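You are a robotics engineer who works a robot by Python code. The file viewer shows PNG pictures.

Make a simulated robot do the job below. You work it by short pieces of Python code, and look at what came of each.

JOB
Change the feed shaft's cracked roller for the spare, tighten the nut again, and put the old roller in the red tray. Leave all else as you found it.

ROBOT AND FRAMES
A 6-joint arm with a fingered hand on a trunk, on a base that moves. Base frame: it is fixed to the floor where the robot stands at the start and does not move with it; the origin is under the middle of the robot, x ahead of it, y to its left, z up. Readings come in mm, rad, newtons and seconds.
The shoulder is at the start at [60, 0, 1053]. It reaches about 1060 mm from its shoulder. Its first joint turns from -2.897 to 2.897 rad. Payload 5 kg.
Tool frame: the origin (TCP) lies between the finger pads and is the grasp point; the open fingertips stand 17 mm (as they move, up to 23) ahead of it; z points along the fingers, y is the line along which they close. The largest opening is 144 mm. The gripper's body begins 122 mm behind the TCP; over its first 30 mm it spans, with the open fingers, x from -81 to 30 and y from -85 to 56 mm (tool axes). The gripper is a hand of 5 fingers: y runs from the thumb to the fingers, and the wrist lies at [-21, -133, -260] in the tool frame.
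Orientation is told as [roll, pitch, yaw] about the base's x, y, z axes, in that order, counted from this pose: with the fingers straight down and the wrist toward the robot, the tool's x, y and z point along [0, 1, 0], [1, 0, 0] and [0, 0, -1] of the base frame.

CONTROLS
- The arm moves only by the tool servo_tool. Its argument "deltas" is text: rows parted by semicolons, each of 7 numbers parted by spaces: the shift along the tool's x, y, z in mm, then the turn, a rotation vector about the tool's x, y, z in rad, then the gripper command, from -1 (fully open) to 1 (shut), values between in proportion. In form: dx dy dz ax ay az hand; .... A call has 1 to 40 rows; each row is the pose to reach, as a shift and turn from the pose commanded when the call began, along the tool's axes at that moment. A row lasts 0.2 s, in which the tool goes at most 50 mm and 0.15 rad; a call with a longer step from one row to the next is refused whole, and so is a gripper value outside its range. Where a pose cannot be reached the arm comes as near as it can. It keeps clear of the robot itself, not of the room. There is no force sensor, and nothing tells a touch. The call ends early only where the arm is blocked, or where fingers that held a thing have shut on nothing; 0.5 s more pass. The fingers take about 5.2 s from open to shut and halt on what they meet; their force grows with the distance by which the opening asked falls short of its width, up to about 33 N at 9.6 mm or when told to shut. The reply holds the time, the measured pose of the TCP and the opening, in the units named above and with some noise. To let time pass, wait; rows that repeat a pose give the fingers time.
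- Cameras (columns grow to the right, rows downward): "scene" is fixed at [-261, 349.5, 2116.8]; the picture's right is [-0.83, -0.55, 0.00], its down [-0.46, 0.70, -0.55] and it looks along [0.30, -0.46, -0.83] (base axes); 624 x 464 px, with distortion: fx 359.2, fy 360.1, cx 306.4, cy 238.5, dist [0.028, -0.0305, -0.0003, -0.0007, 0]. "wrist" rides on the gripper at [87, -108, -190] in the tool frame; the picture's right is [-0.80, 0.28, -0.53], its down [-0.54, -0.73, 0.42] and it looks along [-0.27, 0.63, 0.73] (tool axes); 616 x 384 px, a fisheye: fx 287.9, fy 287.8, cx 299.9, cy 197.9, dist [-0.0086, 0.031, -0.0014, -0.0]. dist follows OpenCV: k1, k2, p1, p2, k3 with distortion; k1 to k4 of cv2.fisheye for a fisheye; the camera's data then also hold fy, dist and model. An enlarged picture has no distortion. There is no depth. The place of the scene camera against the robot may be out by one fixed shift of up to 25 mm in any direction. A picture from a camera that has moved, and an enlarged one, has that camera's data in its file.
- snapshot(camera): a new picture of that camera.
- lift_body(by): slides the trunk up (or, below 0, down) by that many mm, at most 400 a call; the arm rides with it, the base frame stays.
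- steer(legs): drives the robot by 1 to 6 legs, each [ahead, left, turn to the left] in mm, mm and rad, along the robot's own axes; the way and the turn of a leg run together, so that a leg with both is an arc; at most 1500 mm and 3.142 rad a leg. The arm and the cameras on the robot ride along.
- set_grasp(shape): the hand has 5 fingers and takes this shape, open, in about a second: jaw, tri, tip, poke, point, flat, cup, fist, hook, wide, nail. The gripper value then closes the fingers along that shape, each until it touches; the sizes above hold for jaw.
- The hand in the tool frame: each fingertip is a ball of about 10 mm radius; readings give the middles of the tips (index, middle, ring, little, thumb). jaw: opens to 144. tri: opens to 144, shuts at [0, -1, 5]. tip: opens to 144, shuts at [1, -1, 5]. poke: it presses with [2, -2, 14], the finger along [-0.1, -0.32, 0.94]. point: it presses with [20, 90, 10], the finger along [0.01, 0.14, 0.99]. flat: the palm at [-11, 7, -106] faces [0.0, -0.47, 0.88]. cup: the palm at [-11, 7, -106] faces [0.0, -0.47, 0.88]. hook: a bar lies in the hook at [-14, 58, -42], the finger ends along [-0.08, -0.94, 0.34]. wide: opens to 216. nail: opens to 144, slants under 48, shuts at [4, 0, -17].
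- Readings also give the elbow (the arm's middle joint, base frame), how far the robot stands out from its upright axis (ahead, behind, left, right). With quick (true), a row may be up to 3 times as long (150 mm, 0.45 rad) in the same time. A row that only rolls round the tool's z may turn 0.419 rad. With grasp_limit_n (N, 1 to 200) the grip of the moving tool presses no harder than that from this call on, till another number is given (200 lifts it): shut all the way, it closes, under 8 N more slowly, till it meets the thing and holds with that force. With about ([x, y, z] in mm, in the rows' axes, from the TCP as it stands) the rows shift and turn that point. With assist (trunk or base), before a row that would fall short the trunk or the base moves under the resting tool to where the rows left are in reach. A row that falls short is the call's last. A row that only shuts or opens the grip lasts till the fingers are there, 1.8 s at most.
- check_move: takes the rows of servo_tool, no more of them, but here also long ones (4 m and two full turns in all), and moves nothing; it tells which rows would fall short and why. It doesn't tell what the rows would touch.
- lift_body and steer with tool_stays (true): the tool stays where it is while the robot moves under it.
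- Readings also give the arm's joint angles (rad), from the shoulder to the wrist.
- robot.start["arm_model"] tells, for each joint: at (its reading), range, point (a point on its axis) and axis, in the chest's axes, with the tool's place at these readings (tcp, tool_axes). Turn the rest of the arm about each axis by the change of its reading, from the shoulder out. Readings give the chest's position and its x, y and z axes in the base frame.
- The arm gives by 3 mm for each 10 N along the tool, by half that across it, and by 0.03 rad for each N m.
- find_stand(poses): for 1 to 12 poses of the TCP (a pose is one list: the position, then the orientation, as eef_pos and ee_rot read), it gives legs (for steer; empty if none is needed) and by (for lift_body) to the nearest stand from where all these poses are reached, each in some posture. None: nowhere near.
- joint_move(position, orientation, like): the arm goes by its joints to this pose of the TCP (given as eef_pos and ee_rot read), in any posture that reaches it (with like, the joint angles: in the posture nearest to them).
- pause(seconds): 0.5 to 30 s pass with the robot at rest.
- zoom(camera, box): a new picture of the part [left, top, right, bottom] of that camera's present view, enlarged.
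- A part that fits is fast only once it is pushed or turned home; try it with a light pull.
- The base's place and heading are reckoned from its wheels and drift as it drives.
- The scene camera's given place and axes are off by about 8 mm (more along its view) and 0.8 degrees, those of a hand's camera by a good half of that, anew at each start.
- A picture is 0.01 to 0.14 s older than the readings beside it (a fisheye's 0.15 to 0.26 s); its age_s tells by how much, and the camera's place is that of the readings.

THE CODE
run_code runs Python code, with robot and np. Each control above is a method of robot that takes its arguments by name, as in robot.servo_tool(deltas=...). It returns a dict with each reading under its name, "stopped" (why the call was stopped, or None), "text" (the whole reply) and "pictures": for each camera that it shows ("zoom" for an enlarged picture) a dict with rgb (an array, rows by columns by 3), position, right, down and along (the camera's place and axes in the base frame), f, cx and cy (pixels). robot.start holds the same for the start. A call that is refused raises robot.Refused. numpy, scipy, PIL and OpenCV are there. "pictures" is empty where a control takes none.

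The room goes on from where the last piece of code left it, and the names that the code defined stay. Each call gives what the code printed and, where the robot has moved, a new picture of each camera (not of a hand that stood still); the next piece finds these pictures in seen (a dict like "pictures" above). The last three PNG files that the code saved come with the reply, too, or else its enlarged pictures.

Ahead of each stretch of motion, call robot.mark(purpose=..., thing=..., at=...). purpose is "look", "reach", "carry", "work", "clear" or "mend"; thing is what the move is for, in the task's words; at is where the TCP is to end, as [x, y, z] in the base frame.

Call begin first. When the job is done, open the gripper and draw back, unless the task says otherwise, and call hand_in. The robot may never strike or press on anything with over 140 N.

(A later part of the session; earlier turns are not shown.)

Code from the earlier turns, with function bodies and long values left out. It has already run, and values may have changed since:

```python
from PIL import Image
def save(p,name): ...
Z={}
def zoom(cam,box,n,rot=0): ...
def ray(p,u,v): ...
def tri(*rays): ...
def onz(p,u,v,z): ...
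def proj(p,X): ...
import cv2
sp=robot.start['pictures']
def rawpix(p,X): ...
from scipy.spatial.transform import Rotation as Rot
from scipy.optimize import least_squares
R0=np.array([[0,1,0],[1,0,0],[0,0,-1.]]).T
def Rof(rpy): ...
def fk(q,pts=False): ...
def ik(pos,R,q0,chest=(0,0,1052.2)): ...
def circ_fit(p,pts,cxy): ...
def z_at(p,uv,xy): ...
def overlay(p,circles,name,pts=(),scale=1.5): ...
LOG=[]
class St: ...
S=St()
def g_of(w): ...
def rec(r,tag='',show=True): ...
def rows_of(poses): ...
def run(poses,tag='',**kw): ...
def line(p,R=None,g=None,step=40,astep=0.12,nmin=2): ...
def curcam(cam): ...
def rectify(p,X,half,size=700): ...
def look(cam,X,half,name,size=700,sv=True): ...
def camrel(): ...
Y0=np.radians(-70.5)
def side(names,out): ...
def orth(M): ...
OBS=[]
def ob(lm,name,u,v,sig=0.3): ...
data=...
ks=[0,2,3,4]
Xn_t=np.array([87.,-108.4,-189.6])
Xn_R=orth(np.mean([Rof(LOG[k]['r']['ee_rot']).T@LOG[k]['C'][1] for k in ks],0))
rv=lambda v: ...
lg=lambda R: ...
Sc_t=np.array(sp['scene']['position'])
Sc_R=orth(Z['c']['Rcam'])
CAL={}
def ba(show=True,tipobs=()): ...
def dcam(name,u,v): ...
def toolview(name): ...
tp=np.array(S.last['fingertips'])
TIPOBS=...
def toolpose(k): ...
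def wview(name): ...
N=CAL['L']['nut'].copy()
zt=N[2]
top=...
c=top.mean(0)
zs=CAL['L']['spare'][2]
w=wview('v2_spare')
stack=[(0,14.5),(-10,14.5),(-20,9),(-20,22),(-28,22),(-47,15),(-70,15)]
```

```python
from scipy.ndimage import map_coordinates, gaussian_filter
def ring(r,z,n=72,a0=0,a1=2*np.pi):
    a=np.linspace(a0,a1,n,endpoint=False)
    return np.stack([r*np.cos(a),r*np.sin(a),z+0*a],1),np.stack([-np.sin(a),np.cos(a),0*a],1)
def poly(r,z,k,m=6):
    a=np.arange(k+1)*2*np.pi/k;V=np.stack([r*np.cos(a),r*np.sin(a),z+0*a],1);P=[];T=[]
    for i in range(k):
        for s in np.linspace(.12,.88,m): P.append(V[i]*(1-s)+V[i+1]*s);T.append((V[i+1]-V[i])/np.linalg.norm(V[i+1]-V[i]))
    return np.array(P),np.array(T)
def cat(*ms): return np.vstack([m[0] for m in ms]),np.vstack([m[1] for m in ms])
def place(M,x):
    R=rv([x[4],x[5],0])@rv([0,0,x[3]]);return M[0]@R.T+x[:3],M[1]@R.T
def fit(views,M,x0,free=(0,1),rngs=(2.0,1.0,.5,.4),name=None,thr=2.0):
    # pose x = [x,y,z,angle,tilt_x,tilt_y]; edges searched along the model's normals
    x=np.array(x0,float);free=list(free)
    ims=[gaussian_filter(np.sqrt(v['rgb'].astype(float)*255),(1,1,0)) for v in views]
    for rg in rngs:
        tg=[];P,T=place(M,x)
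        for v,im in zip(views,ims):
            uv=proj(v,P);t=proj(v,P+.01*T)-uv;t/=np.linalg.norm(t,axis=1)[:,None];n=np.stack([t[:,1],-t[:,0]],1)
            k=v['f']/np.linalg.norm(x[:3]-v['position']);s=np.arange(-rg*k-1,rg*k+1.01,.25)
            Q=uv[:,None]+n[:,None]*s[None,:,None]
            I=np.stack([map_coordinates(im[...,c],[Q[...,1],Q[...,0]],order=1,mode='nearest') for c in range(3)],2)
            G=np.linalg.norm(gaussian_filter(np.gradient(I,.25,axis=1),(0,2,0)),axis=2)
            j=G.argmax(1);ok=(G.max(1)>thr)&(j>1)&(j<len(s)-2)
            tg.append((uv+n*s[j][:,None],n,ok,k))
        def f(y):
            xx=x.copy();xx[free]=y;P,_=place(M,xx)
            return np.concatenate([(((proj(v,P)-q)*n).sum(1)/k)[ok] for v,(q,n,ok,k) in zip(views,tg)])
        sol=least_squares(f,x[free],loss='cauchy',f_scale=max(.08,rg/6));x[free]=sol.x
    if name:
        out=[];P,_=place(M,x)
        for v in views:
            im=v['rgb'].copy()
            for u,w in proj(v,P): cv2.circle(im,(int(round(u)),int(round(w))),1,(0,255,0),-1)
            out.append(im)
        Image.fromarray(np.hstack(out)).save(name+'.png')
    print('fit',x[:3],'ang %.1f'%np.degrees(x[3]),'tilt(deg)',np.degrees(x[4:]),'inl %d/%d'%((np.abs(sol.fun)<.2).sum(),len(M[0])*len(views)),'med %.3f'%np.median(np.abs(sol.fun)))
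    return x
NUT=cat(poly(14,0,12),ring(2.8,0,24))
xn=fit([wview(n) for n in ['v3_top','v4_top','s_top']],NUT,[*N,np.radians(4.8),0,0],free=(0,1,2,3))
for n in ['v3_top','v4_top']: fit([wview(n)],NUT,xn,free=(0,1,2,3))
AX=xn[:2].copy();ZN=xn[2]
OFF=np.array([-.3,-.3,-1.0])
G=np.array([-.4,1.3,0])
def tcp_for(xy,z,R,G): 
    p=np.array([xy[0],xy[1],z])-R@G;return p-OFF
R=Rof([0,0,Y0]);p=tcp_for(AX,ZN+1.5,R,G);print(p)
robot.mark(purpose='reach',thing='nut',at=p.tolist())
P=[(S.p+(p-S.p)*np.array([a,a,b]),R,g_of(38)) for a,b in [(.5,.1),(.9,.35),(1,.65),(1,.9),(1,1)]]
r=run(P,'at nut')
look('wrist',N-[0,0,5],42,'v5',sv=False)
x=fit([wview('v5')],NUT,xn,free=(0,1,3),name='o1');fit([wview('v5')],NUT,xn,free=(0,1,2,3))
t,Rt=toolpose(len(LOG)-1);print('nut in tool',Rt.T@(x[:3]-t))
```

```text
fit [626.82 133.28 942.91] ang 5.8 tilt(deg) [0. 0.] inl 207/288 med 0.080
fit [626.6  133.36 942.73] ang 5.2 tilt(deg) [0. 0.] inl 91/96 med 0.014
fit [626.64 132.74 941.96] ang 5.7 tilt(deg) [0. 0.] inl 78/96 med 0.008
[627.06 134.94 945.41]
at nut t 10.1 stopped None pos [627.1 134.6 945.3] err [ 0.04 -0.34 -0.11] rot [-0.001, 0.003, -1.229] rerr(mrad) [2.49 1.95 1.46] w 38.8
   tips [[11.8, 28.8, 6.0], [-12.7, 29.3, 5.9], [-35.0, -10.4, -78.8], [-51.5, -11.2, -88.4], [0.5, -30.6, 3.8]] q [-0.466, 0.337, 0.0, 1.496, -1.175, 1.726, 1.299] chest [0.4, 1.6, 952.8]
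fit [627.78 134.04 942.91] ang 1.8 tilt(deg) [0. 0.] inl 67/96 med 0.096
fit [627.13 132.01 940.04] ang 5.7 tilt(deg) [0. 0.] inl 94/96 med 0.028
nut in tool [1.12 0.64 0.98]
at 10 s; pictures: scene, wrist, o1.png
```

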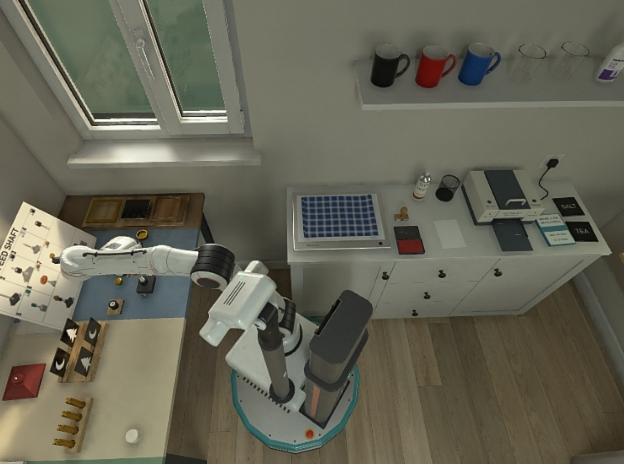

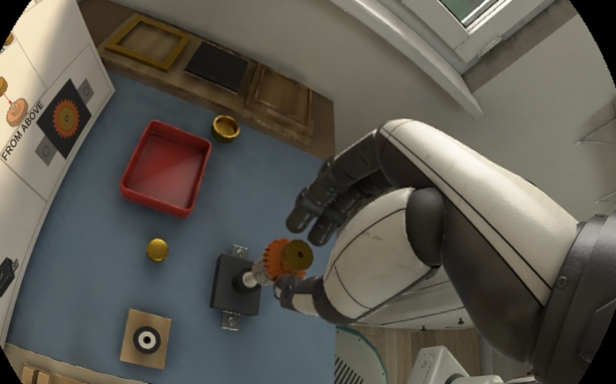

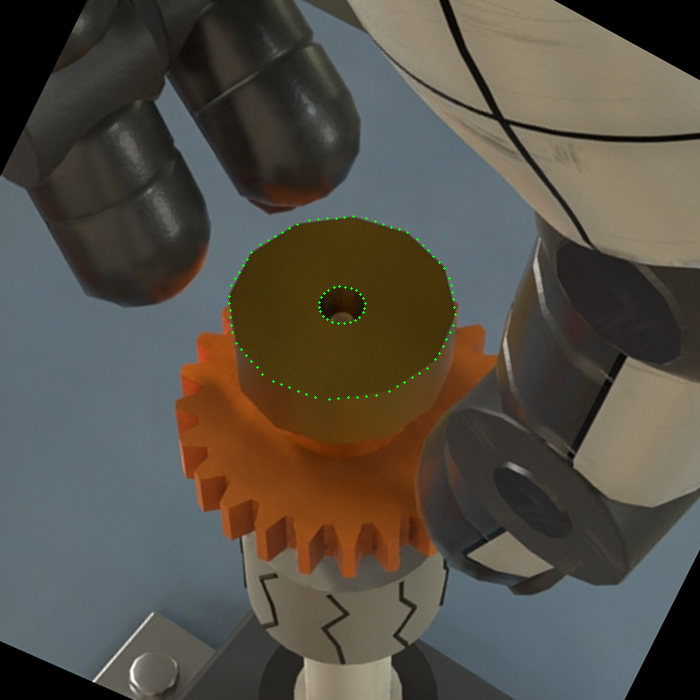

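```python
for i in range(3):
    v=look('wrist',N-[0,0,5],42,'v5',sv=False);print(v['raw']['age_s'],v['position'],v['raw']['f'])
    x=fit([wview('v5')],NUT,xn,free=(0,1,2,3))
    t,Rt=toolpose(len(LOG)-1);print('nut in tool',Rt.T@(x[:3]-t),t)
```

```text
0.178 [ 671.8  264.7 1132.4] 1476.2
fit [627.14 132.04 940.08] ang 5.7 tilt(deg) [0. 0.] inl 95/96 med 0.028
nut in tool [-0.16  2.32  3.81] [626.52 134.27 943.89]
0.178 [ 671.8  264.7 1132.4] 1476.2
fit [627.14 132.02 940.06] ang 5.7 tilt(deg) [0. 0.] inl 95/96 med 0.028
nut in tool [-0.17  2.34  3.83] [626.52 134.27 943.89]
0.178 [ 671.8  264.7 1132.4] 1476.2
fit [627.15 132.04 940.08] ang 5.6 tilt(deg) [0. 0.] inl 95/96 med 0.029
nut in tool [-0.15  2.32  3.8 ] [626.52 134.27 943.89]
at 10 s; pictures: 069_zoom.png, 071_zoom.png, 073_zoom.png
```

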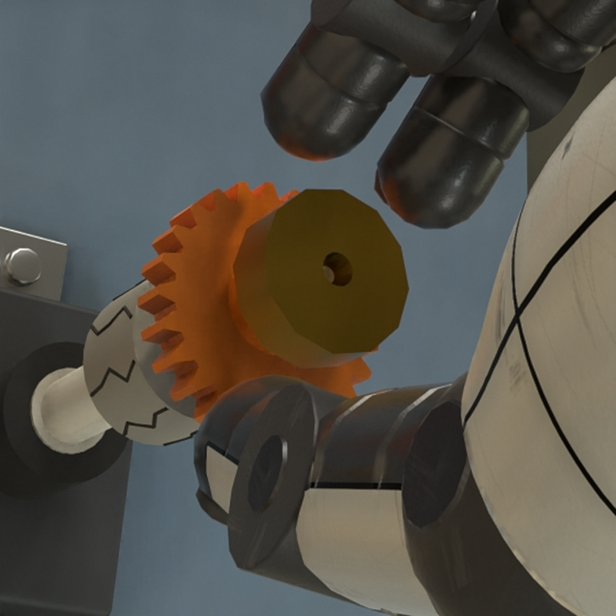

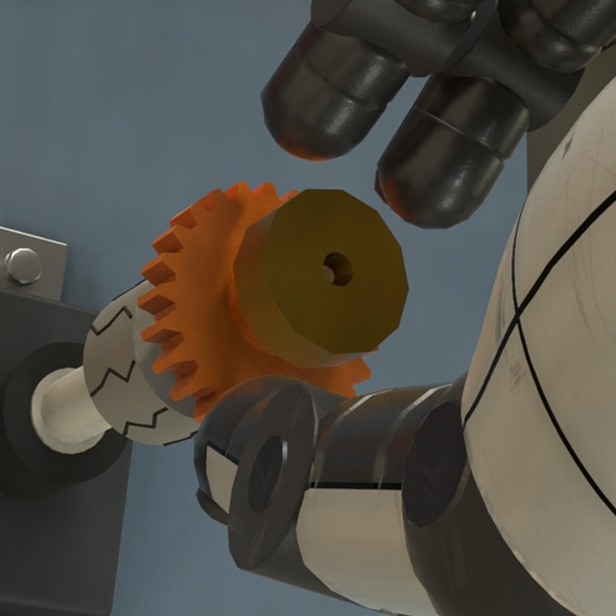

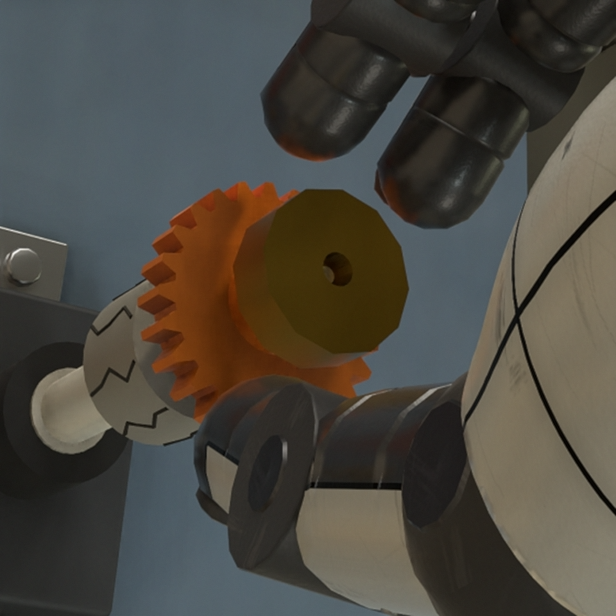

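```python
p=S.p+[0.1,-0.4,-2]
r=run([(p,S.R,g_of(32)),(p,S.R,1.0)],'grip nut')
def wl(name,X=None,half=42):
    return look('wrist',S.p+[0,0,-6] if X is None else X,half,name,sv=False)
def intool(x,k=None):
    t,Rt=toolpose(len(LOG)-1 if k is None else k);return Rt.T@(np.array(x[:3])-t)
wl('v6');x=fit([wview('v6')],NUT,xn,free=(0,1,2,3),name='o1');print(intool(x),toolpose(len(LOG)-1)[0])
```

```text
grip nut t 12.0 stopped None pos [625.1 134.4 942.5] err [-2.06 -0.14 -0.91] rot [0.0, 0.001, -1.231] rerr(mrad) [ 0.94  0.33 -0.54] w 20.5
   tips [[12.7, 18.3, 4.9], [-12.5, 18.2, 4.1], [-34.4, -10.0, -84.7], [-51.1, -10.4, -93.4], [0.8, -20.8, 2.6]] q [-0.466, 0.339, 0.0, 1.497, -1.173, 1.723, 1.304] chest [0.4, 1.6, 952.8]
fit [627.3  133.21 942.48] ang 5.4 tilt(deg) [0. 0.] inl 73/96 med 0.028
[ 0.47  2.21 -0.78] [626.12 135.14 941.7 ]
at 12 s; pictures: scene, wrist, o1.png
```

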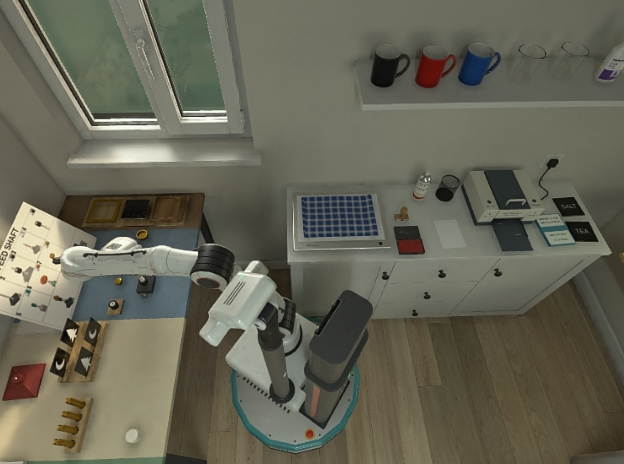

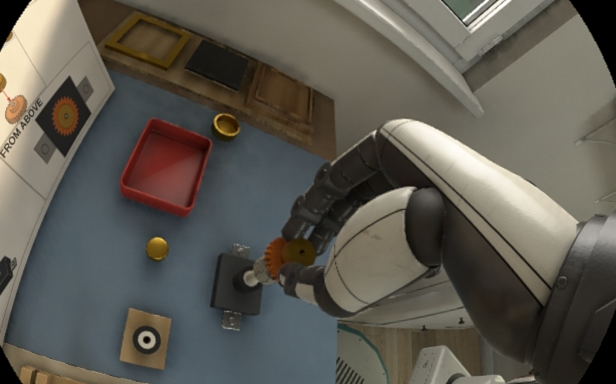

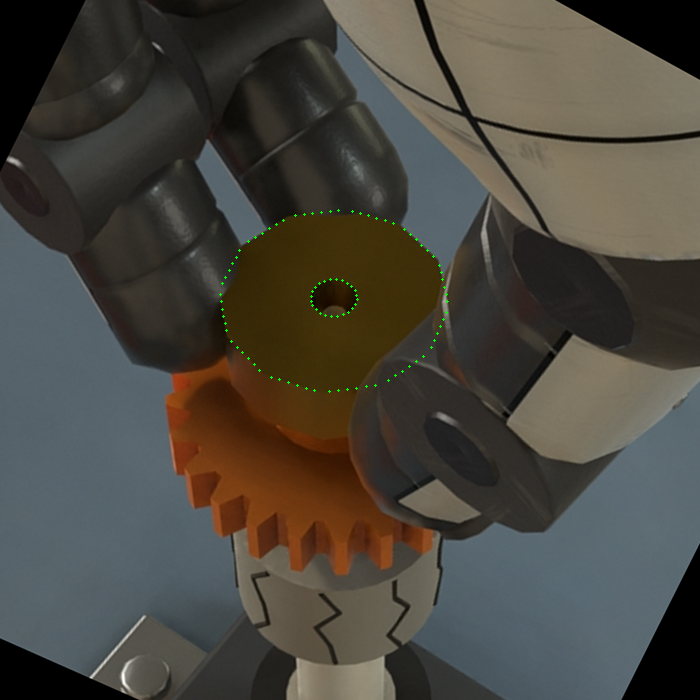

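```python
def yaw_of(R): return Rot.from_matrix(R@R0.T).as_euler('xyz')[2]
def arc(dyaw,G,dz=0,g=None,astep=0.14,dxy=(0,0),tail=1):
    g=S.g if g is None else g;c=S.p+S.R@G
    n=max(2,int(np.ceil(abs(dyaw)/astep))+1);w=np.ones(n);w[0]=w[-1]=.5;s=np.cumsum(w)/w.sum()
    P=[]
    for k in s:
        R=rv([0,0,dyaw*k])@S.R;P.append((c+np.array([dxy[0],dxy[1],dz])*k-R@G,R,g))
    return P+[P[-1]]*tail
G=np.array([.2,1.3,0])
robot.mark(purpose='work',thing='nut',at=S.p.tolist())
r=run(arc(np.radians(75),G,dz=.4),'turn1a')
wl('v7');x0=xn.copy();x0[3]+=np.radians(75)
x=fit([wview('v7')],NUT,x0,free=(0,1,2,3),name='o1');print(intool(x),toolpose(len(LOG)-1)[0])
```

```text
turn1a t 14.6 stopped None pos [624.6 133.2 942.5] err [-1.91  0.12 -1.31] rot [-0.008, 0.001, 0.086] rerr(mrad) [-8.06  0.34  7.46] w 16.7
   tips [[13.0, 16.5, 5.4], [-14.3, 17.6, 4.3], [-34.7, -6.6, -92.8], [-52.0, -7.6, -100.1], [-0.3, -18.7, 2.6]] q [-0.232, 0.019, 0.0, 1.895, -0.347, 0.689, 0.077] chest [0.1, 1.6, 952.8]
fit [626.73 133.75 942.77] ang 83.8 tilt(deg) [0. 0.] inl 64/96 med 0.032
[ 0.35  2.21 -1.13] [624.56 133.21 941.64]
at 15 s; pictures: scene, wrist, o1.png
```

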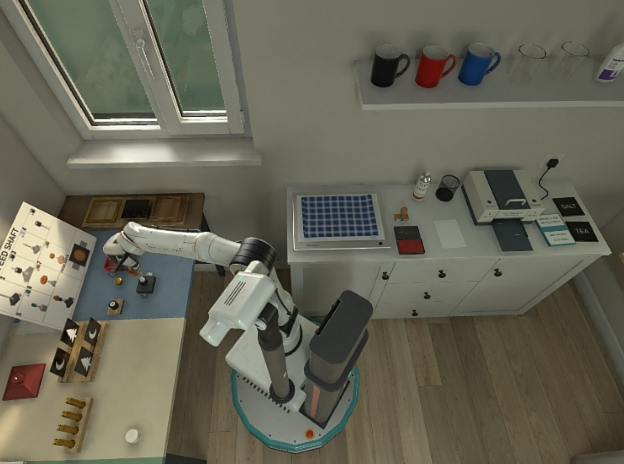

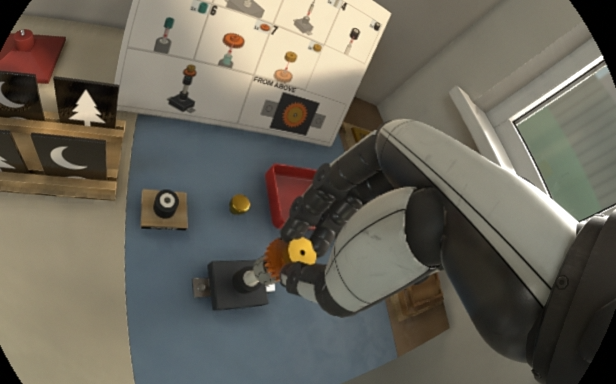

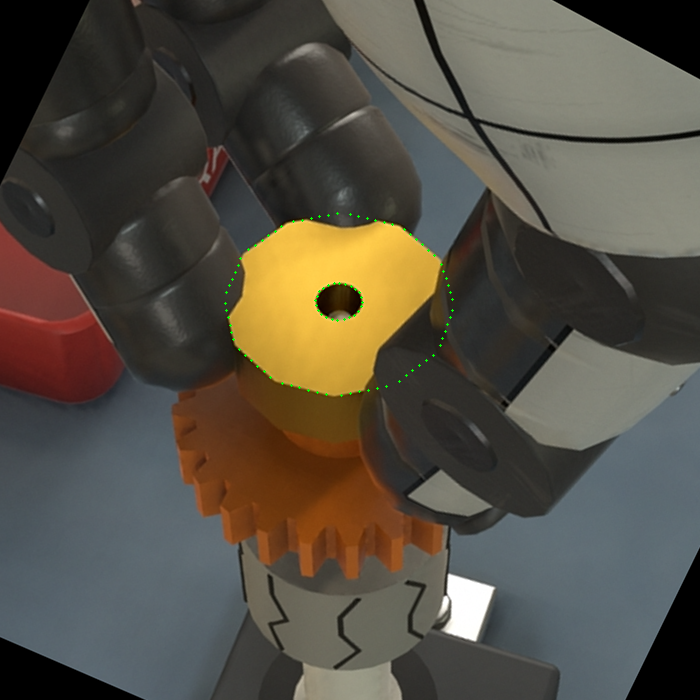

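```python
SPARE_TOP=cat(ring(4.25,0,24),ring(9,0,48))
def auto_spare(tag):
    X=CAL['L']['spare'];look('wrist',X,25,tag,size=400,sv=False);v=wview(tag)
    x=fit([v],SPARE_TOP,[*X,0,0,0],rngs=(3,2,1,.6));ob('spare',tag,*proj(v,x[:3]),sig=.15)
def plate_model(which):
    L=CAL['L'];c=L['scr'+which];a=L['p%sF'%which];b=L['p%sN'%which]
    inw=L['scrR']-L['scrL'];inw[2]=0;inw/=np.linalg.norm(inw)
    if which=='R': inw=-inw
    P=[];T=[]
    for p,q in [(a,b),(a,a+inw*18),(b,b+inw*18)]:
        for s in np.linspace(.08,.92,14): P.append(p*(1-s)+q*s-c);T.append((q-p)/np.linalg.norm(q-p))
    return np.array(P),np.array(T)
def auto_plate(which,tag):
    X=CAL['L']['scr'+which];look('wrist',X,25,tag,size=400,sv=False);v=wview(tag)
    x=fit([v],plate_model(which),[*X,0,0,0],rngs=(3,2,1,.6));ob('scr'+which,tag,*proj(v,x[:3]),sig=.5)
auto_spare('v7s');auto_plate('L','v7p')
r=run(arc(np.radians(105),np.array([.3,2.0,0]),dz=.8,dxy=(-.3,.3)),'turn1b',grasp_limit_n=14)
wl('v8');look('scene',N-[0,0,10],45,'s8',sv=False)
def sl(name,X,half=45):
    # scene zoom centred on a true (calibrated) point
    Xp=Sc_t+Sc_R@CAL['SR'].T@(np.array(X)-CAL['St']);return look('scene',Xp,half,name,sv=False)
sl('s8',N-[0,0,10])
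x0=xn.copy();x0[3]+=np.radians(183)
x=fit([wview('v8')],NUT,x0,free=(0,1,2,3),name='o1');print(intool(x),toolpose(len(LOG)-1)[0])
xs0=fit([wview('s_top')],NUT,xn,free=(0,1,3))
x0[:2]=xs0[:2];fit([wview('s8')],NUT,x0,free=(1,2,3),name='o2');
```

```text
fit [656.36 264.26 816.02] ang 0.0 tilt(deg) [0. 0.] inl 13/72 med 0.269
fit [597.25 170.97 786.22] ang 0.0 tilt(deg) [0. 0.] inl 17/42 med 0.252
turn1b t 18.1 stopped None pos [628.7 131.  943.3] err [-0.43 -1.05 -1.31] rot [-0.002, -0.004, 1.911] rerr(mrad) [ 4.44 -0.55 -0.14] w 17.7
   tips [[13.0, 19.3, 6.2], [-13.4, 18.8, 5.0], [-34.7, -6.6, -92.8], [-52.0, -7.6, -100.1], [1.0, -19.6, 4.3]] q [-0.017, 0.557, 0.0, 1.178, -0.045, 1.991, -2.587] chest [0.5, 1.3, 952.8]
fit [625.98 133.74 942.83] ang 184.7 tilt(deg) [0. 0.] inl 67/96 med 0.032
[0.93 3.59 0.25] [628.05 130.66 943.07]
fit [626.91 133.19 942.91] ang 5.2 tilt(deg) [0. 0.] inl 93/96 med 0.061
fit [626.91 133.25 943.37] ang 185.4 tilt(deg) [0. 0.] inl 62/96 med 0.061
at 18 s; pictures: scene, wrist, o1.png, o2.png
```

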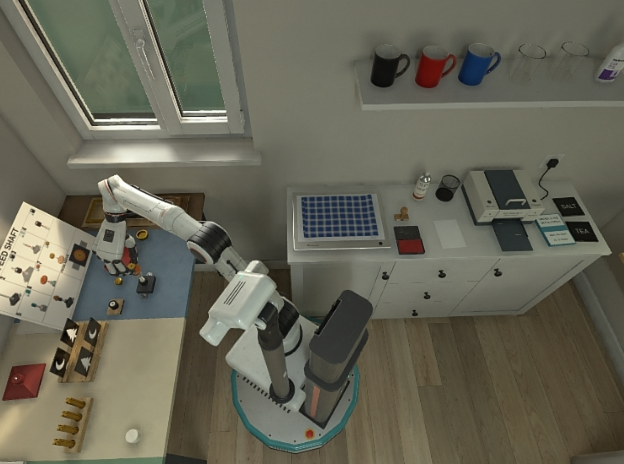

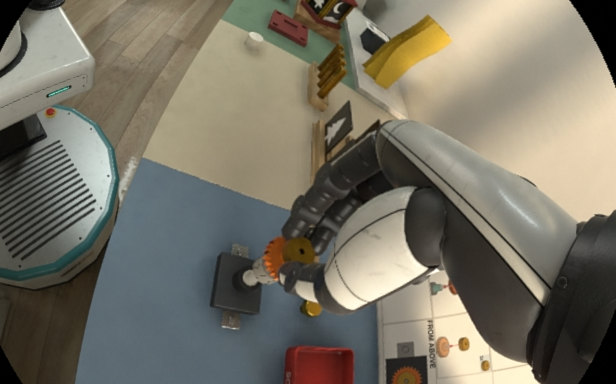

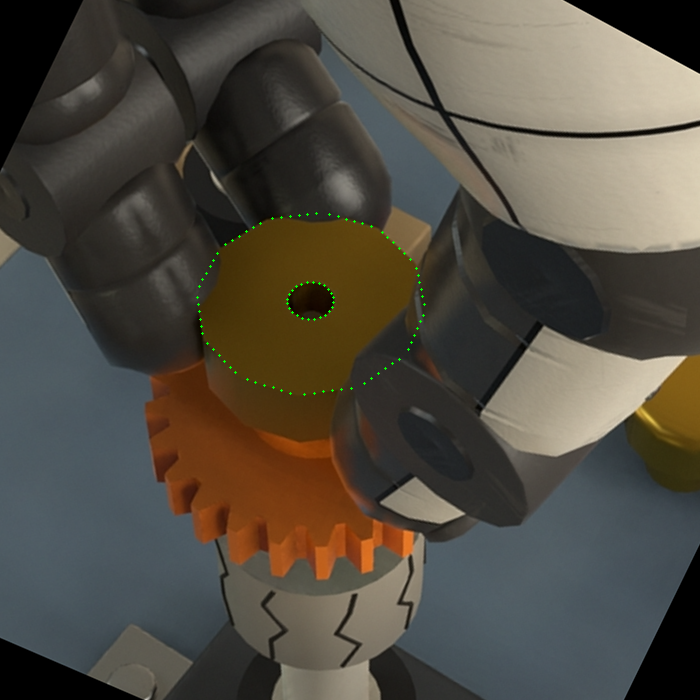

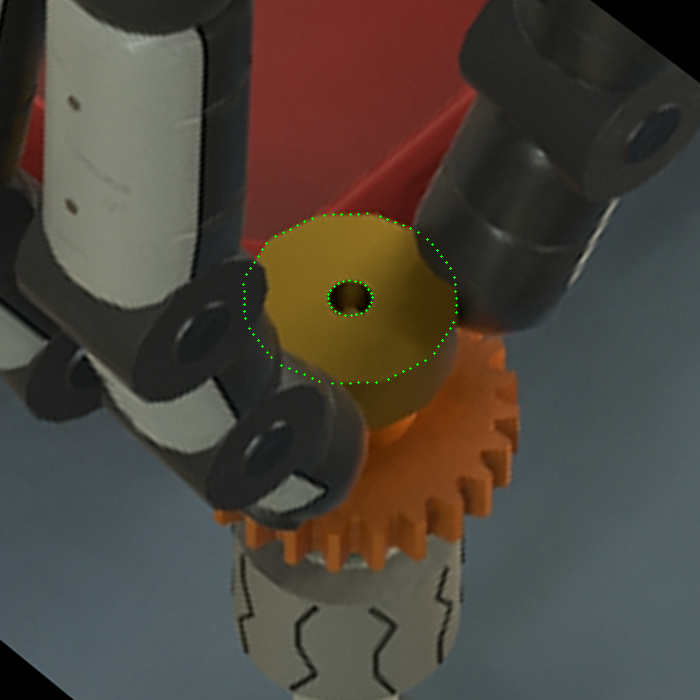

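```python
def coarse(v,M,x0,rg=8,step=.3,dims=(0,1)):
    im=gaussian_filter(np.sqrt(v['rgb'].astype(float)*255),(1.5,1.5,0));gy,gx=np.gradient(im,axis=(0,1))
    x0=np.array(x0,float);P,T=place(M,x0);uv=proj(v,P);t=proj(v,P+.01*T)-uv;t/=np.linalg.norm(t,axis=1)[:,None];n=np.stack([t[:,1],-t[:,0]],1)
    g=np.arange(-rg,rg+1e-6,step);D=np.zeros((len(g)**2,3));A,B=np.meshgrid(g,g);D[:,dims[0]]=A.ravel();D[:,dims[1]]=B.ravel()
    Q=proj(v,(P[None]+D[:,None]).reshape(-1,3)).reshape(len(D),-1,2);H=im.shape[0]
    u=np.clip(np.round(Q[...,0]).astype(int),0,H-1);w=np.clip(np.round(Q[...,1]).astype(int),0,H-1)
    e=np.linalg.norm(gx[w,u]*n[None,:,0,None]+gy[w,u]*n[None,:,1,None],axis=2)
    x0[:3]+=D[np.sqrt(np.minimum(e,15)).sum(1).argmax()];return x0
def auto_lm(l,tag,take=True,name=None):
    X=CAL['L'][l];M=SPARE_TOP if l=='spare' else plate_model(l[-1])
    if take: look('wrist',X,25,tag,size=400,sv=False)
    v=wview(tag);x=fit([v],M,coarse(v,M,[*X,0,0,0]),rngs=(.8,.6),name=name)
    OBS[:]=[o for o in OBS if o[5]!=tag];ob(l,tag,*proj(v,x[:3]),sig=.15 if l=='spare' else .4)
auto_lm('spare','v7s',False);auto_lm('scrL','v7p',False);auto_lm('scrL','v8pl',name='o1');auto_lm('scrR','v8pr',name='o2')
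for n,a,dz in [('v6',0,0),('v7',78,.2),('v8',180,.45)]:
    v=wview(n);x0=xn.copy();x0[3]+=np.radians(a);x=fit([v],NUT,x0,free=(0,1,2,3));ob('nut',n,*proj(v,x[:3]-[0,0,dz]),sig=.15)
ba(tipobs=TIPOBS)
for a in (-210,-225,-240):
    P=arc(np.radians(a),np.zeros(3),astep=.4,tail=0);print(a,len(P),robot.check_move(deltas=rows_of(P))['text'].split('\n')[0])
for a in (10,15,20):
    P=arc(np.radians(a),np.zeros(3),astep=.4,tail=0);print(a,len(P),robot.check_move(deltas=rows_of(P))['text'].split('\n')[0])
```

```text
fit [651.02 265.24 816.02] ang 0.0 tilt(deg) [0. 0.] inl 62/72 med 0.040
fit [597.28 170.97 786.22] ang 0.0 tilt(deg) [0. 0.] inl 17/42 med 0.228
fit [599.1  171.6  786.22] ang 0.0 tilt(deg) [0. 0.] inl 27/42 med 0.069
fit [653.82  95.08 786.09] ang 0.0 tilt(deg) [0. 0.] inl 28/42 med 0.049
fit [627.3  133.21 942.48] ang 5.4 tilt(deg) [0. 0.] inl 73/96 med 0.028
fit [626.73 133.75 942.77] ang 84.0 tilt(deg) [0. 0.] inl 64/96 med 0.037
fit [625.97 133.72 942.86] ang 184.7 tilt(deg) [0. 0.] inl 67/96 med 0.033
  res nut v3_top 0.47
  res spare v3_spare 0.26
  res spare s2 0.27
  res bNL s2 0.85
  res bNL w2 0.59
  res bNR s2 0.58
  res spare v7s 0.93
  res scrL v7p 1.04
  res nut v7 0.8
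cost 137.69255028023744 dX [ 1.34 -6.3  -2.6  -2.6   6.74 -3.36] sd [0.57 0.54 1.11 1.44 1.24 1.45] 
scene [ 13.8  -30.18   2.77  -1.91  15.83   2.18] cmd off [-0.7  -0.35 -1.26 -0.16  0.06 -0.02]
0 [ 446.38 -259.44 1067.41] [-0.72 -0.94 -1.39 -1.24  1.11  2.21]
2 [ 447.62 -259.34  966.7 ] [-0.78  0.16  0.1  -0.69  0.32  2.09]
3 [618.9   79.86 983.74] [-0.    0.86  0.34 -0.31  2.76  1.92]
4 [631.49 127.23 970.99] [ 0.59  0.53 -0.41 -0.67 -0.64 -0.27]
6 [625.53 134.96 941.94] [ 0.43  0.56 -0.56 -0.52 -0.53 -0.17]
7 [625.76 132.72 941.29] [ 1.16 -0.48 -1.21  3.27 -4.52 -6.93]
8 [628.02 130.57 943.23] [-0.68 -0.43 -0.07 -1.22 -0.04 -0.3 ]
bFL [658.04 302.84 791.84] [0.53 0.6  1.33]
bFR [692.6  254.52 791.89] [0.51 0.51 1.31]
bNL [617.86 273.88 791.73] [0.45 0.52 1.24]
bNR [652.36 225.96 791.26] [0.44 0.45 1.25]
nut [626.3  133.33 942.91] [0.28 0.31 1.07]
pLF [602.72 185.68 783.78] [0.4  0.44 1.2 ]
pLN [583.91 172.32 783.57] [0.4  0.44 1.22]
pRF [668.49  93.96 784.21] [0.44 0.44 1.23]
pRN [649.92  80.44 783.7 ] [0.43 0.44 1.22]
scrL [599.08 171.38 786.74] [0.36 0.39 1.18]
scrR [653.62  95.15 786.74] [0.37 0.37 1.2 ]
spare [655.   264.38 816.14] [0.43 0.46 1.19]
-210 11 would fall short: row 10, 11 (row 10: joint 6 at its end (1 is at the shoulder); short by 1.0 mm and 2.478 rad; another posture of the arm reaches the last pose; with assist the robot looks for a place from which the rows are in reach)
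-225 11 would fall short: row 9, 10, 11 (row 9: joint 6 at its end (1 is at the shoulder); short by 1.0 mm and 2.601 rad; another posture of the arm reaches the last pose; with assist the robot looks for a place from which the rows are in reach)
-240 12 would fall short: row 9, 10, 11, 12 (row 9: joint 6 at its end (1 is at the shoulder); short by 1.0 mm and 2.705 rad; the last pose is in reach with the trunk moved by 50.0 mm; with assist the robot looks for a place from which the rows are in reach)
10 2 every row is in reach
15 2 every row is in reach
20 2 every row is in reach
at 18 s; pictures: scene, wrist, o1.png, o2.png
```

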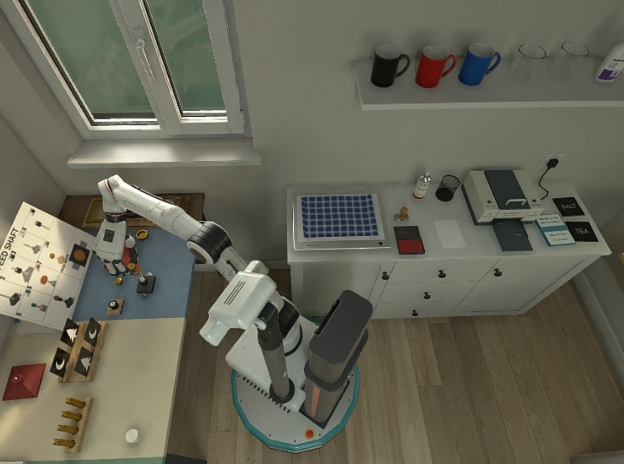

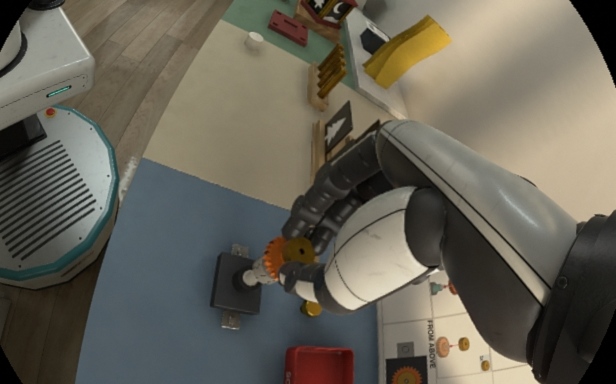

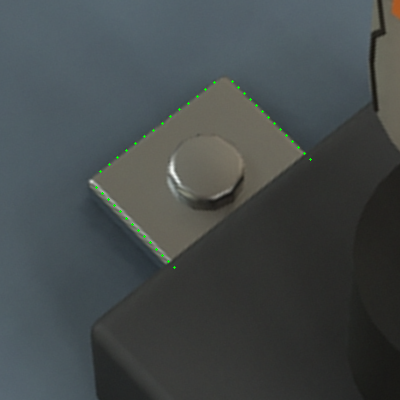

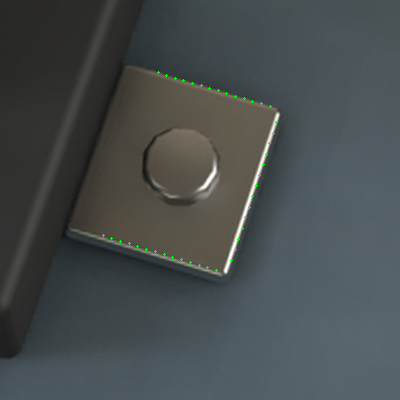

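```python
OBS[:]=[o for o in OBS if not(o[1]=='wrist' and o[2]==7)]
ba(tipobs=TIPOBS)
def rows_of(poses,about=np.zeros(3)):
    out=[];prev=np.zeros(3)
    for p,R,g in poses:
        d=S.R.T@(np.array(p)+R@about-S.p)-about;a=lg(S.R.T@R);n=np.linalg.norm(a)
        if n>1e-6:
            b=a-2*np.pi*a/n
            if np.linalg.norm(b-prev)<np.linalg.norm(a-prev): a=b
        prev=a
        out.append(' '.join('%.4f'%v for v in d)+' '+' '.join('%.6f'%v for v in a)+' %.4f'%g)
    return '; '.join(out)
for a in (-210,-225,-240):
    P=arc(np.radians(a),np.zeros(3),astep=.4,tail=0);print(a,len(P),robot.check_move(deltas=rows_of(P))['text'].split('\n')[0])
q=np.array(S.last['joint angles'])
for y in list(np.arange(109.5,-135,-15)):
    q,e=ik(S.p,Rof([0,0,np.radians(y)]),q,(0,1,952.8));print(y,q)
```

```text
res bNL s2 0.72
cost 41.82709765369474 dX [ 1.56 -5.93 -3.48  0.24  7.59 -2.28] sd [0.6  0.6  1.13 1.56 1.27 1.52] 
scene [ 10.85 -27.99   3.64   0.07  13.81  -2.54] cmd off [-0.54 -0.42 -1.14  0.66  0.01 -0.82]
0 [ 446.33 -259.44 1066.99] [-0.77 -0.94 -1.81 -0.72 -0.1   0.81]
2 [ 447.7  -259.54  966.78] [-0.7  -0.04  0.18 -0.21  0.14  1.13]
3 [619.23  79.59 983.66] [0.33 0.59 0.26 0.03 0.82 0.14]
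4 [631.72 127.01 970.98] [ 0.82  0.31 -0.42 -1.32 -1.63 -1.56]
6 [625.65 134.94 941.94] [ 0.55  0.54 -0.56 -0.48 -0.57 -0.2 ]
8 [628.31 130.84 943.11] [-0.39 -0.16 -0.19 -0.24 -0.27 -0.45]
bFL [658.96 303.36 792.08] [0.56 0.65 1.36]
bFR [693.46 254.86 791.99] [0.54 0.55 1.33]
bNL [618.68 274.44 792.  ] [0.49 0.57 1.26]
bNR [653.09 226.35 791.49] [0.47 0.5  1.27]
nut [626.49 133.33 942.95] [0.3  0.35 1.08]
pLF [603.27 186.18 783.91] [0.42 0.47 1.22]
pLN [584.42 172.87 783.76] [0.43 0.48 1.24]
pRF [668.96  94.18 784.15] [0.45 0.46 1.25]
pRN [650.35  80.7  783.64] [0.44 0.46 1.25]
scrL [599.49 171.93 786.59] [0.39 0.43 1.2 ]
scrR [653.98  95.29 786.63] [0.39 0.39 1.22]
spare [656.   264.73 816.53] [0.46 0.51 1.22]
-210 11 every row is in reach
-225 11 every row is in reach
-240 12 every row is in reach
109.5 [-0.02  0.57  0.    1.16 -0.05  2.   -2.58]
94.5 [ 0.    0.46  0.    1.32  0.11  1.74 -2.3 ]
79.5 [ 0.01  0.35  0.    1.47  0.24  1.5  -2.02]
64.5 [-0.    0.26  0.    1.61  0.32  1.26 -1.74]
49.5 [-0.03  0.17  0.    1.72  0.34  1.03 -1.42]
34.5 [-0.08  0.1   0.    1.81  0.26  0.84 -1.02]
19.5 [-0.15  0.05  0.    1.86  0.03  0.7  -0.51]
4.5 [-0.22  0.03  0.    1.88 -0.33  0.69  0.07]
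-10.5 [-0.3   0.04  0.    1.87 -0.66  0.81  0.54]
-25.5 [-0.37  0.09  0.    1.81 -0.88  1.    0.86]
-40.5 [-0.42  0.16  0.    1.73 -1.02  1.23  1.07]
-55.5 [-0.45  0.25  0.    1.62 -1.11  1.48  1.2 ]
-70.5 [-0.46  0.35  0.    1.49 -1.17  1.72  1.29]
-85.5 [-0.45  0.45  0.    1.34 -1.24  1.97  1.35]
-100.5 [-0.43  0.56  0.    1.18 -1.33  2.24  1.37]
-115.5 [-0.4   0.66  0.    1.01 -1.46  2.54  1.34]
-130.5 [-0.37  0.77  0.    0.84 -1.91  3.14  0.99]
at 18 s; pictures: scene, wrist
```

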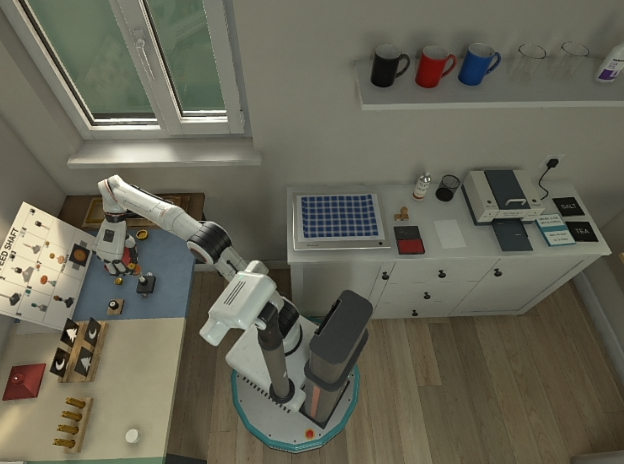

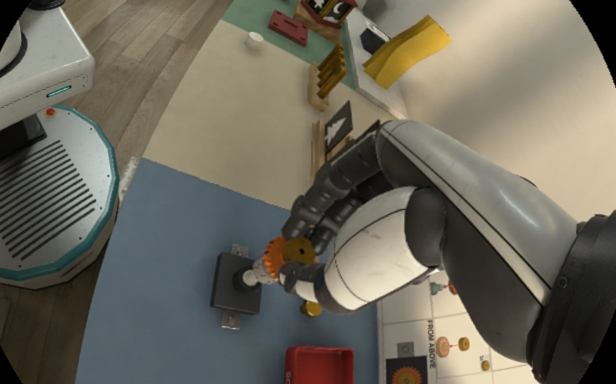

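```python
N=CAL['L']['nut'].copy();AX=N[:2].copy();ZN=N[2];OFF=np.array([-.6,-.3,-1.2])
xs0=fit([wview('s_top')],NUT,[*N,np.radians(5.3),0,0],free=(0,1,3))
YA=np.radians(-100.5);YB=np.radians(109.5);GN=np.array([.3,2.0,0])
def run(poses,tag='',about=None,show=True,**kw):
    if about is not None: kw['about']=[float(a) for a in about]
    r=robot.servo_tool(deltas=rows_of(poses,np.zeros(3) if about is None else np.array(about)),**kw)
    S.p=np.array(poses[-1][0],float);S.R=poses[-1][1];S.g=poses[-1][2]
    rec(r,tag,show or bool(r['stopped']))
    if r['stopped']: print(r['text']);raise RuntimeError('stopped')
    return r
def swing(yaw,z,G,g,astep,tail=0):
    c=S.p+S.R@G;d=np.array([AX[0],AX[1],z])-OFF-c
    return arc(yaw-yaw_of(S.R),G,dz=d[2],dxy=d[:2],g=g,astep=astep,tail=tail)
def regrip(yaw,z,lim):
    # open (settling to the new height), roll about the shaft, close
    p=tcp_for(AX,z,S.R,GN)
    P=[(S.p,S.R,g_of(44)),(p,S.R,g_of(44))]
    p0,S.p=S.p,p;P+=arc(yaw-yaw_of(S.R),GN,g=g_of(44),astep=.28,tail=1);S.p=p0
    P+=[(P[-1][0],P[-1][1],1.0)]
    return run(P,'regrip',about=GN,grasp_limit_n=lim)
def nut_rise(tag,guess,name='o1'):
    sl(tag,N-[0,0,5],35);v=wview(tag);x0=xs0.copy();x0[2]+=guess
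    x=fit([v],NUT,coarse(v,NUT,x0,rg=4,step=.2,dims=(1,2)),free=(1,2,3),rngs=(.8,.6,.5),name=name)
    print('RISE %.2f'%(x[2]-xs0[2]),'side %.2f'%(x[1]-xs0[1]));return x[2]-xs0[2]
rise=.46;TURNED=180
robot.mark(purpose='work',thing='nut',at=S.p.tolist())
r=regrip(YA,ZN+rise+2.8,14)
wl('v9');x=fit([wview('v9')],NUT,xn,free=(0,1,2,3),name='o2');print(intool(x),toolpose(len(LOG)-1)[0])
```

```text
fit [626.85 133.21 942.95] ang 5.2 tilt(deg) [0. 0.] inl 93/96 med 0.062
regrip t 25.2 stopped None pos [627.3 134.3 948. ] err [ 0.14 -1.35  0.59] rot [0.0, -0.002, -1.754] rerr(mrad) [-1.97  0.36  0.06] w 19.7
   tips [[12.4, 18.4, 6.0], [-11.8, 17.6, 6.3], [-35.5, -10.6, -85.1], [-51.2, -10.3, -94.6], [-0.5, -21.0, 2.9]] q [-0.442, 0.548, 0.0, 1.178, -1.337, 2.255, 1.367] chest [0.5, 1.4, 952.8]
fit [628.02 132.51 942.45] ang 4.6 tilt(deg) [0. 0.] inl 68/96 med 0.027
[0.69 1.35 4.56] [627.59 133.97 947.01]
at 25 s; pictures: scene, wrist, o2.png
```

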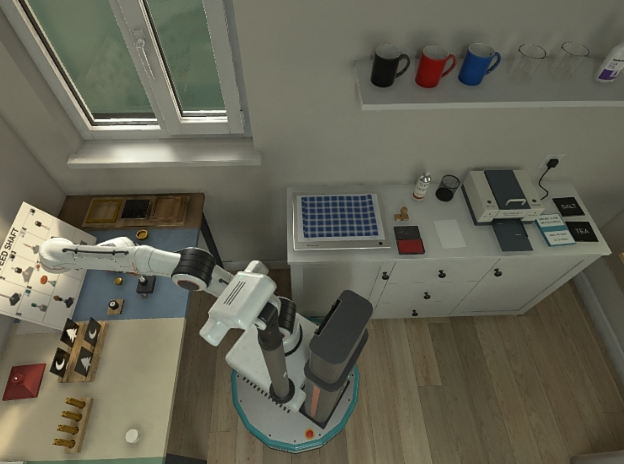

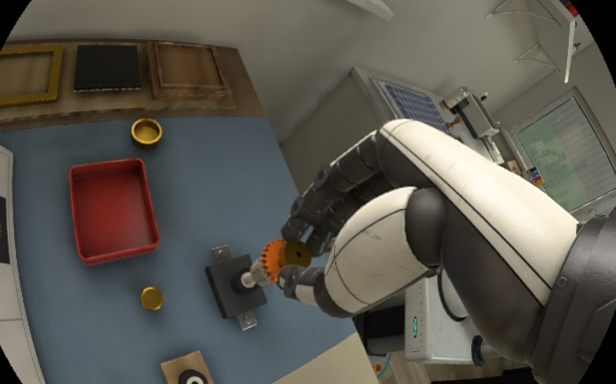

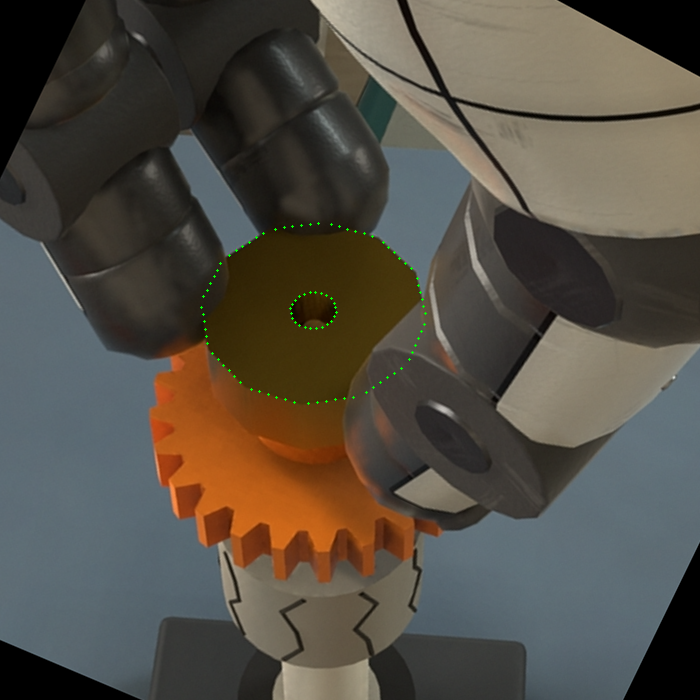

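```python
ob('nut','v9',*proj(wview('v9'),x[:3]-[0,0,rise]),sig=.15);auto_lm('scrL','v9pl');auto_lm('scrR','v9pr')
r=run(arc(YB-YA,GN,dz=.5,astep=.2,tail=1),'turn2',about=GN);TURNED+=210
rise=nut_rise('s10',1.0)
wl('v10');x=fit([wview('v10')],NUT,coarse(wview('v10'),NUT,xn+[0,0,rise,0,0,0],4),free=(0,1,2,3),name='o2');print(intool(x),toolpose(len(LOG)-1)[0])
```

```text
fit [601.73 171.8  786.59] ang 0.0 tilt(deg) [0. 0.] inl 28/42 med 0.024
fit [655.5   94.49 786.63] ang 0.0 tilt(deg) [0. 0.] inl 27/42 med 0.006
turn2 t 29.7 stopped None pos [626.4 131.6 947.9] err [-1.64 -0.24 -0.01] rot [-0.005, 0.002, 1.91] rerr(mrad) [-0.22 -5.38 -1.13] w 17.6
   tips [[12.4, 18.4, 6.0], [-11.8, 17.6, 6.3], [-35.7, -5.7, -93.3], [-53.2, -6.9, -100.2], [-1.5, -21.6, 3.2]] q [-0.021, 0.548, 0.0, 1.176, -0.051, 1.997, -2.581] chest [2.1, 0.8, 952.4]
fit [626.85 133.28 943.86] ang 3.2 tilt(deg) [0. 0.] inl 59/96 med 0.079
RISE 0.91 side 0.07
fit [626.53 132.8  942.58] ang 3.5 tilt(deg) [0. 0.] inl 64/96 med 0.031
[-0.09  1.74  5.39] [627.   131.13 947.98]
at 30 s; pictures: scene, wrist, o1.png, o2.png
```

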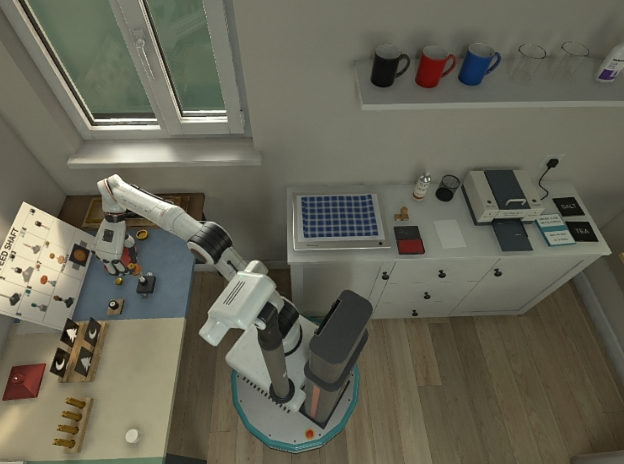

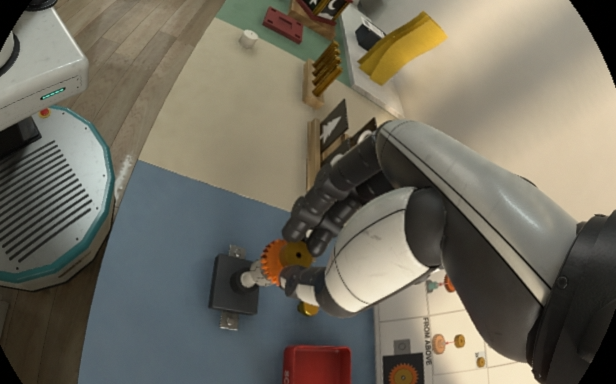

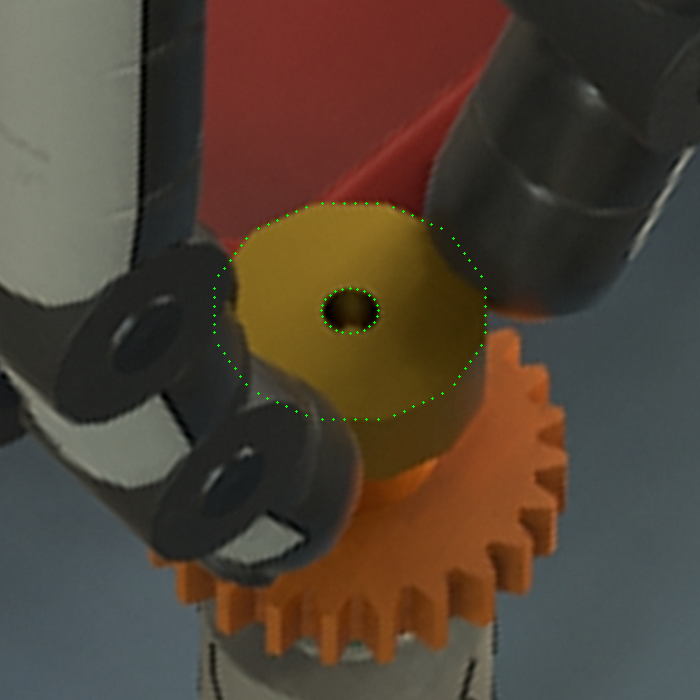

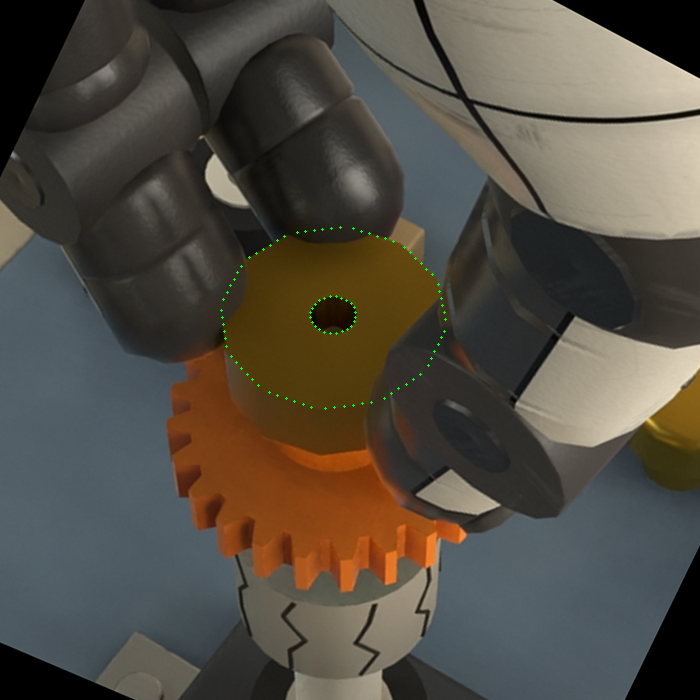

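```python
def unscrew(i):
    global rise,TURNED
    regrip(YA,ZN+rise+0.8,12)
    run(arc(YB-YA,GN,dz=1.8,astep=.2,tail=1),'turn%d'%i,about=GN);TURNED+=210
    old=rise;rise=nut_rise('su%d'%i,rise+.5)
    wl('vu');v=wview('vu');x=fit([v],NUT,coarse(v,NUT,xn+[0,0,rise,0,0,0],4),free=(0,1,2,3),rngs=(1,.5,.4),name='o2');print('in tool',intool(x),'TURNED',TURNED,S.last['robot x, y, heading'])
    return abs(rise-old-.467)<.25
for i in (3,4):
    if not unscrew(i): break
```

```text
regrip t 36.9 stopped None pos [626.3 134.8 944.9] err [-0.86 -0.85 -0.96] rot [-0.003, 0.002, -1.754] rerr(mrad) [2.51 2.59 0.06] w 18.7
   tips [[11.7, 19.9, 6.0], [-11.8, 17.6, 6.3], [-34.9, -11.6, -85.3], [-51.6, -9.3, -93.9], [-0.4, -20.7, 4.3]] q [-0.44, 0.55, 0.0, 1.18, -1.33, 2.25, 1.37] chest [1.8, 0.9, 952.4]
turn3 t 41.6 stopped None pos [628.3 132.2 946.3] err [ 0.26  0.36 -1.36] rot [-0.001, -0.001, 1.912] rerr(mrad) [ 1.28 -0.61  0.86] w 18.8
   tips [[13.0, 19.5, 5.0], [-11.8, 17.6, 6.3], [-35.1, -7.0, -93.2], [-52.4, -8.3, -100.3], [-0.2, -20.3, 4.3]] q [-0.019, 0.555, 0.0, 1.173, -0.051, 2.0, -2.585] chest [2.2, 0.8, 952.4]
fit [626.85 133.26 944.33] ang -0.3 tilt(deg) [0. 0.] inl 63/96 med 0.079
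RISE 1.38 side 0.06
fit [627.04 133.44 944.07] ang -1.1 tilt(deg) [0. 0.] inl 66/96 med 0.027
in tool [0.44 2.37 2.08] TURNED 600 [0.6, -1.1, -0.008]
regrip t 48.6 stopped None pos [626.4 136.4 945.8] err [-0.76  0.75 -0.53] rot [-0.004, 0.002, -1.756] rerr(mrad) [ 2.7   3.57 -1.94] w 17.2
   tips [[12.6, 18.0, 5.7], [-13.0, 18.7, 6.0], [-35.6, -10.1, -85.1], [-51.2, -10.2, -93.1], [1.2, -20.8, 4.5]] q [-0.44, 0.552, 0.0, 1.176, -1.332, 2.253, 1.367] chest [1.8, 0.9, 952.4]
turn4 t 53.1 stopped None pos [629.4 132.1 946.9] err [ 1.36  0.26 -1.23] rot [-0.008, -0.002, 1.914] rerr(mrad) [ 4.57 -6.87  2.86] w 16.8
   tips [[12.0, 17.3, 5.4], [-13.0, 18.7, 6.0], [-36.6, -5.1, -93.6], [-52.7, -7.8, -99.6], [0.1, -20.6, 3.9]] q [-0.019, 0.55, 0.0, 1.178, -0.047, 1.997, -2.59] chest [2.1, 0.8, 952.4]
fit [626.85 133.24 944.82] ang 2.6 tilt(deg) [0. 0.] inl 61/96 med 0.051
RISE 1.87 side 0.04
fit [627.23 133.69 944.2 ] ang 2.7 tilt(deg) [0. 0.] inl 68/96 med 0.037
in tool [0.17 2.18 2.64] TURNED 810 [0.5, -1.1, -0.008]
at 53 s; pictures: scene, wrist, o1.png, o2.png
```

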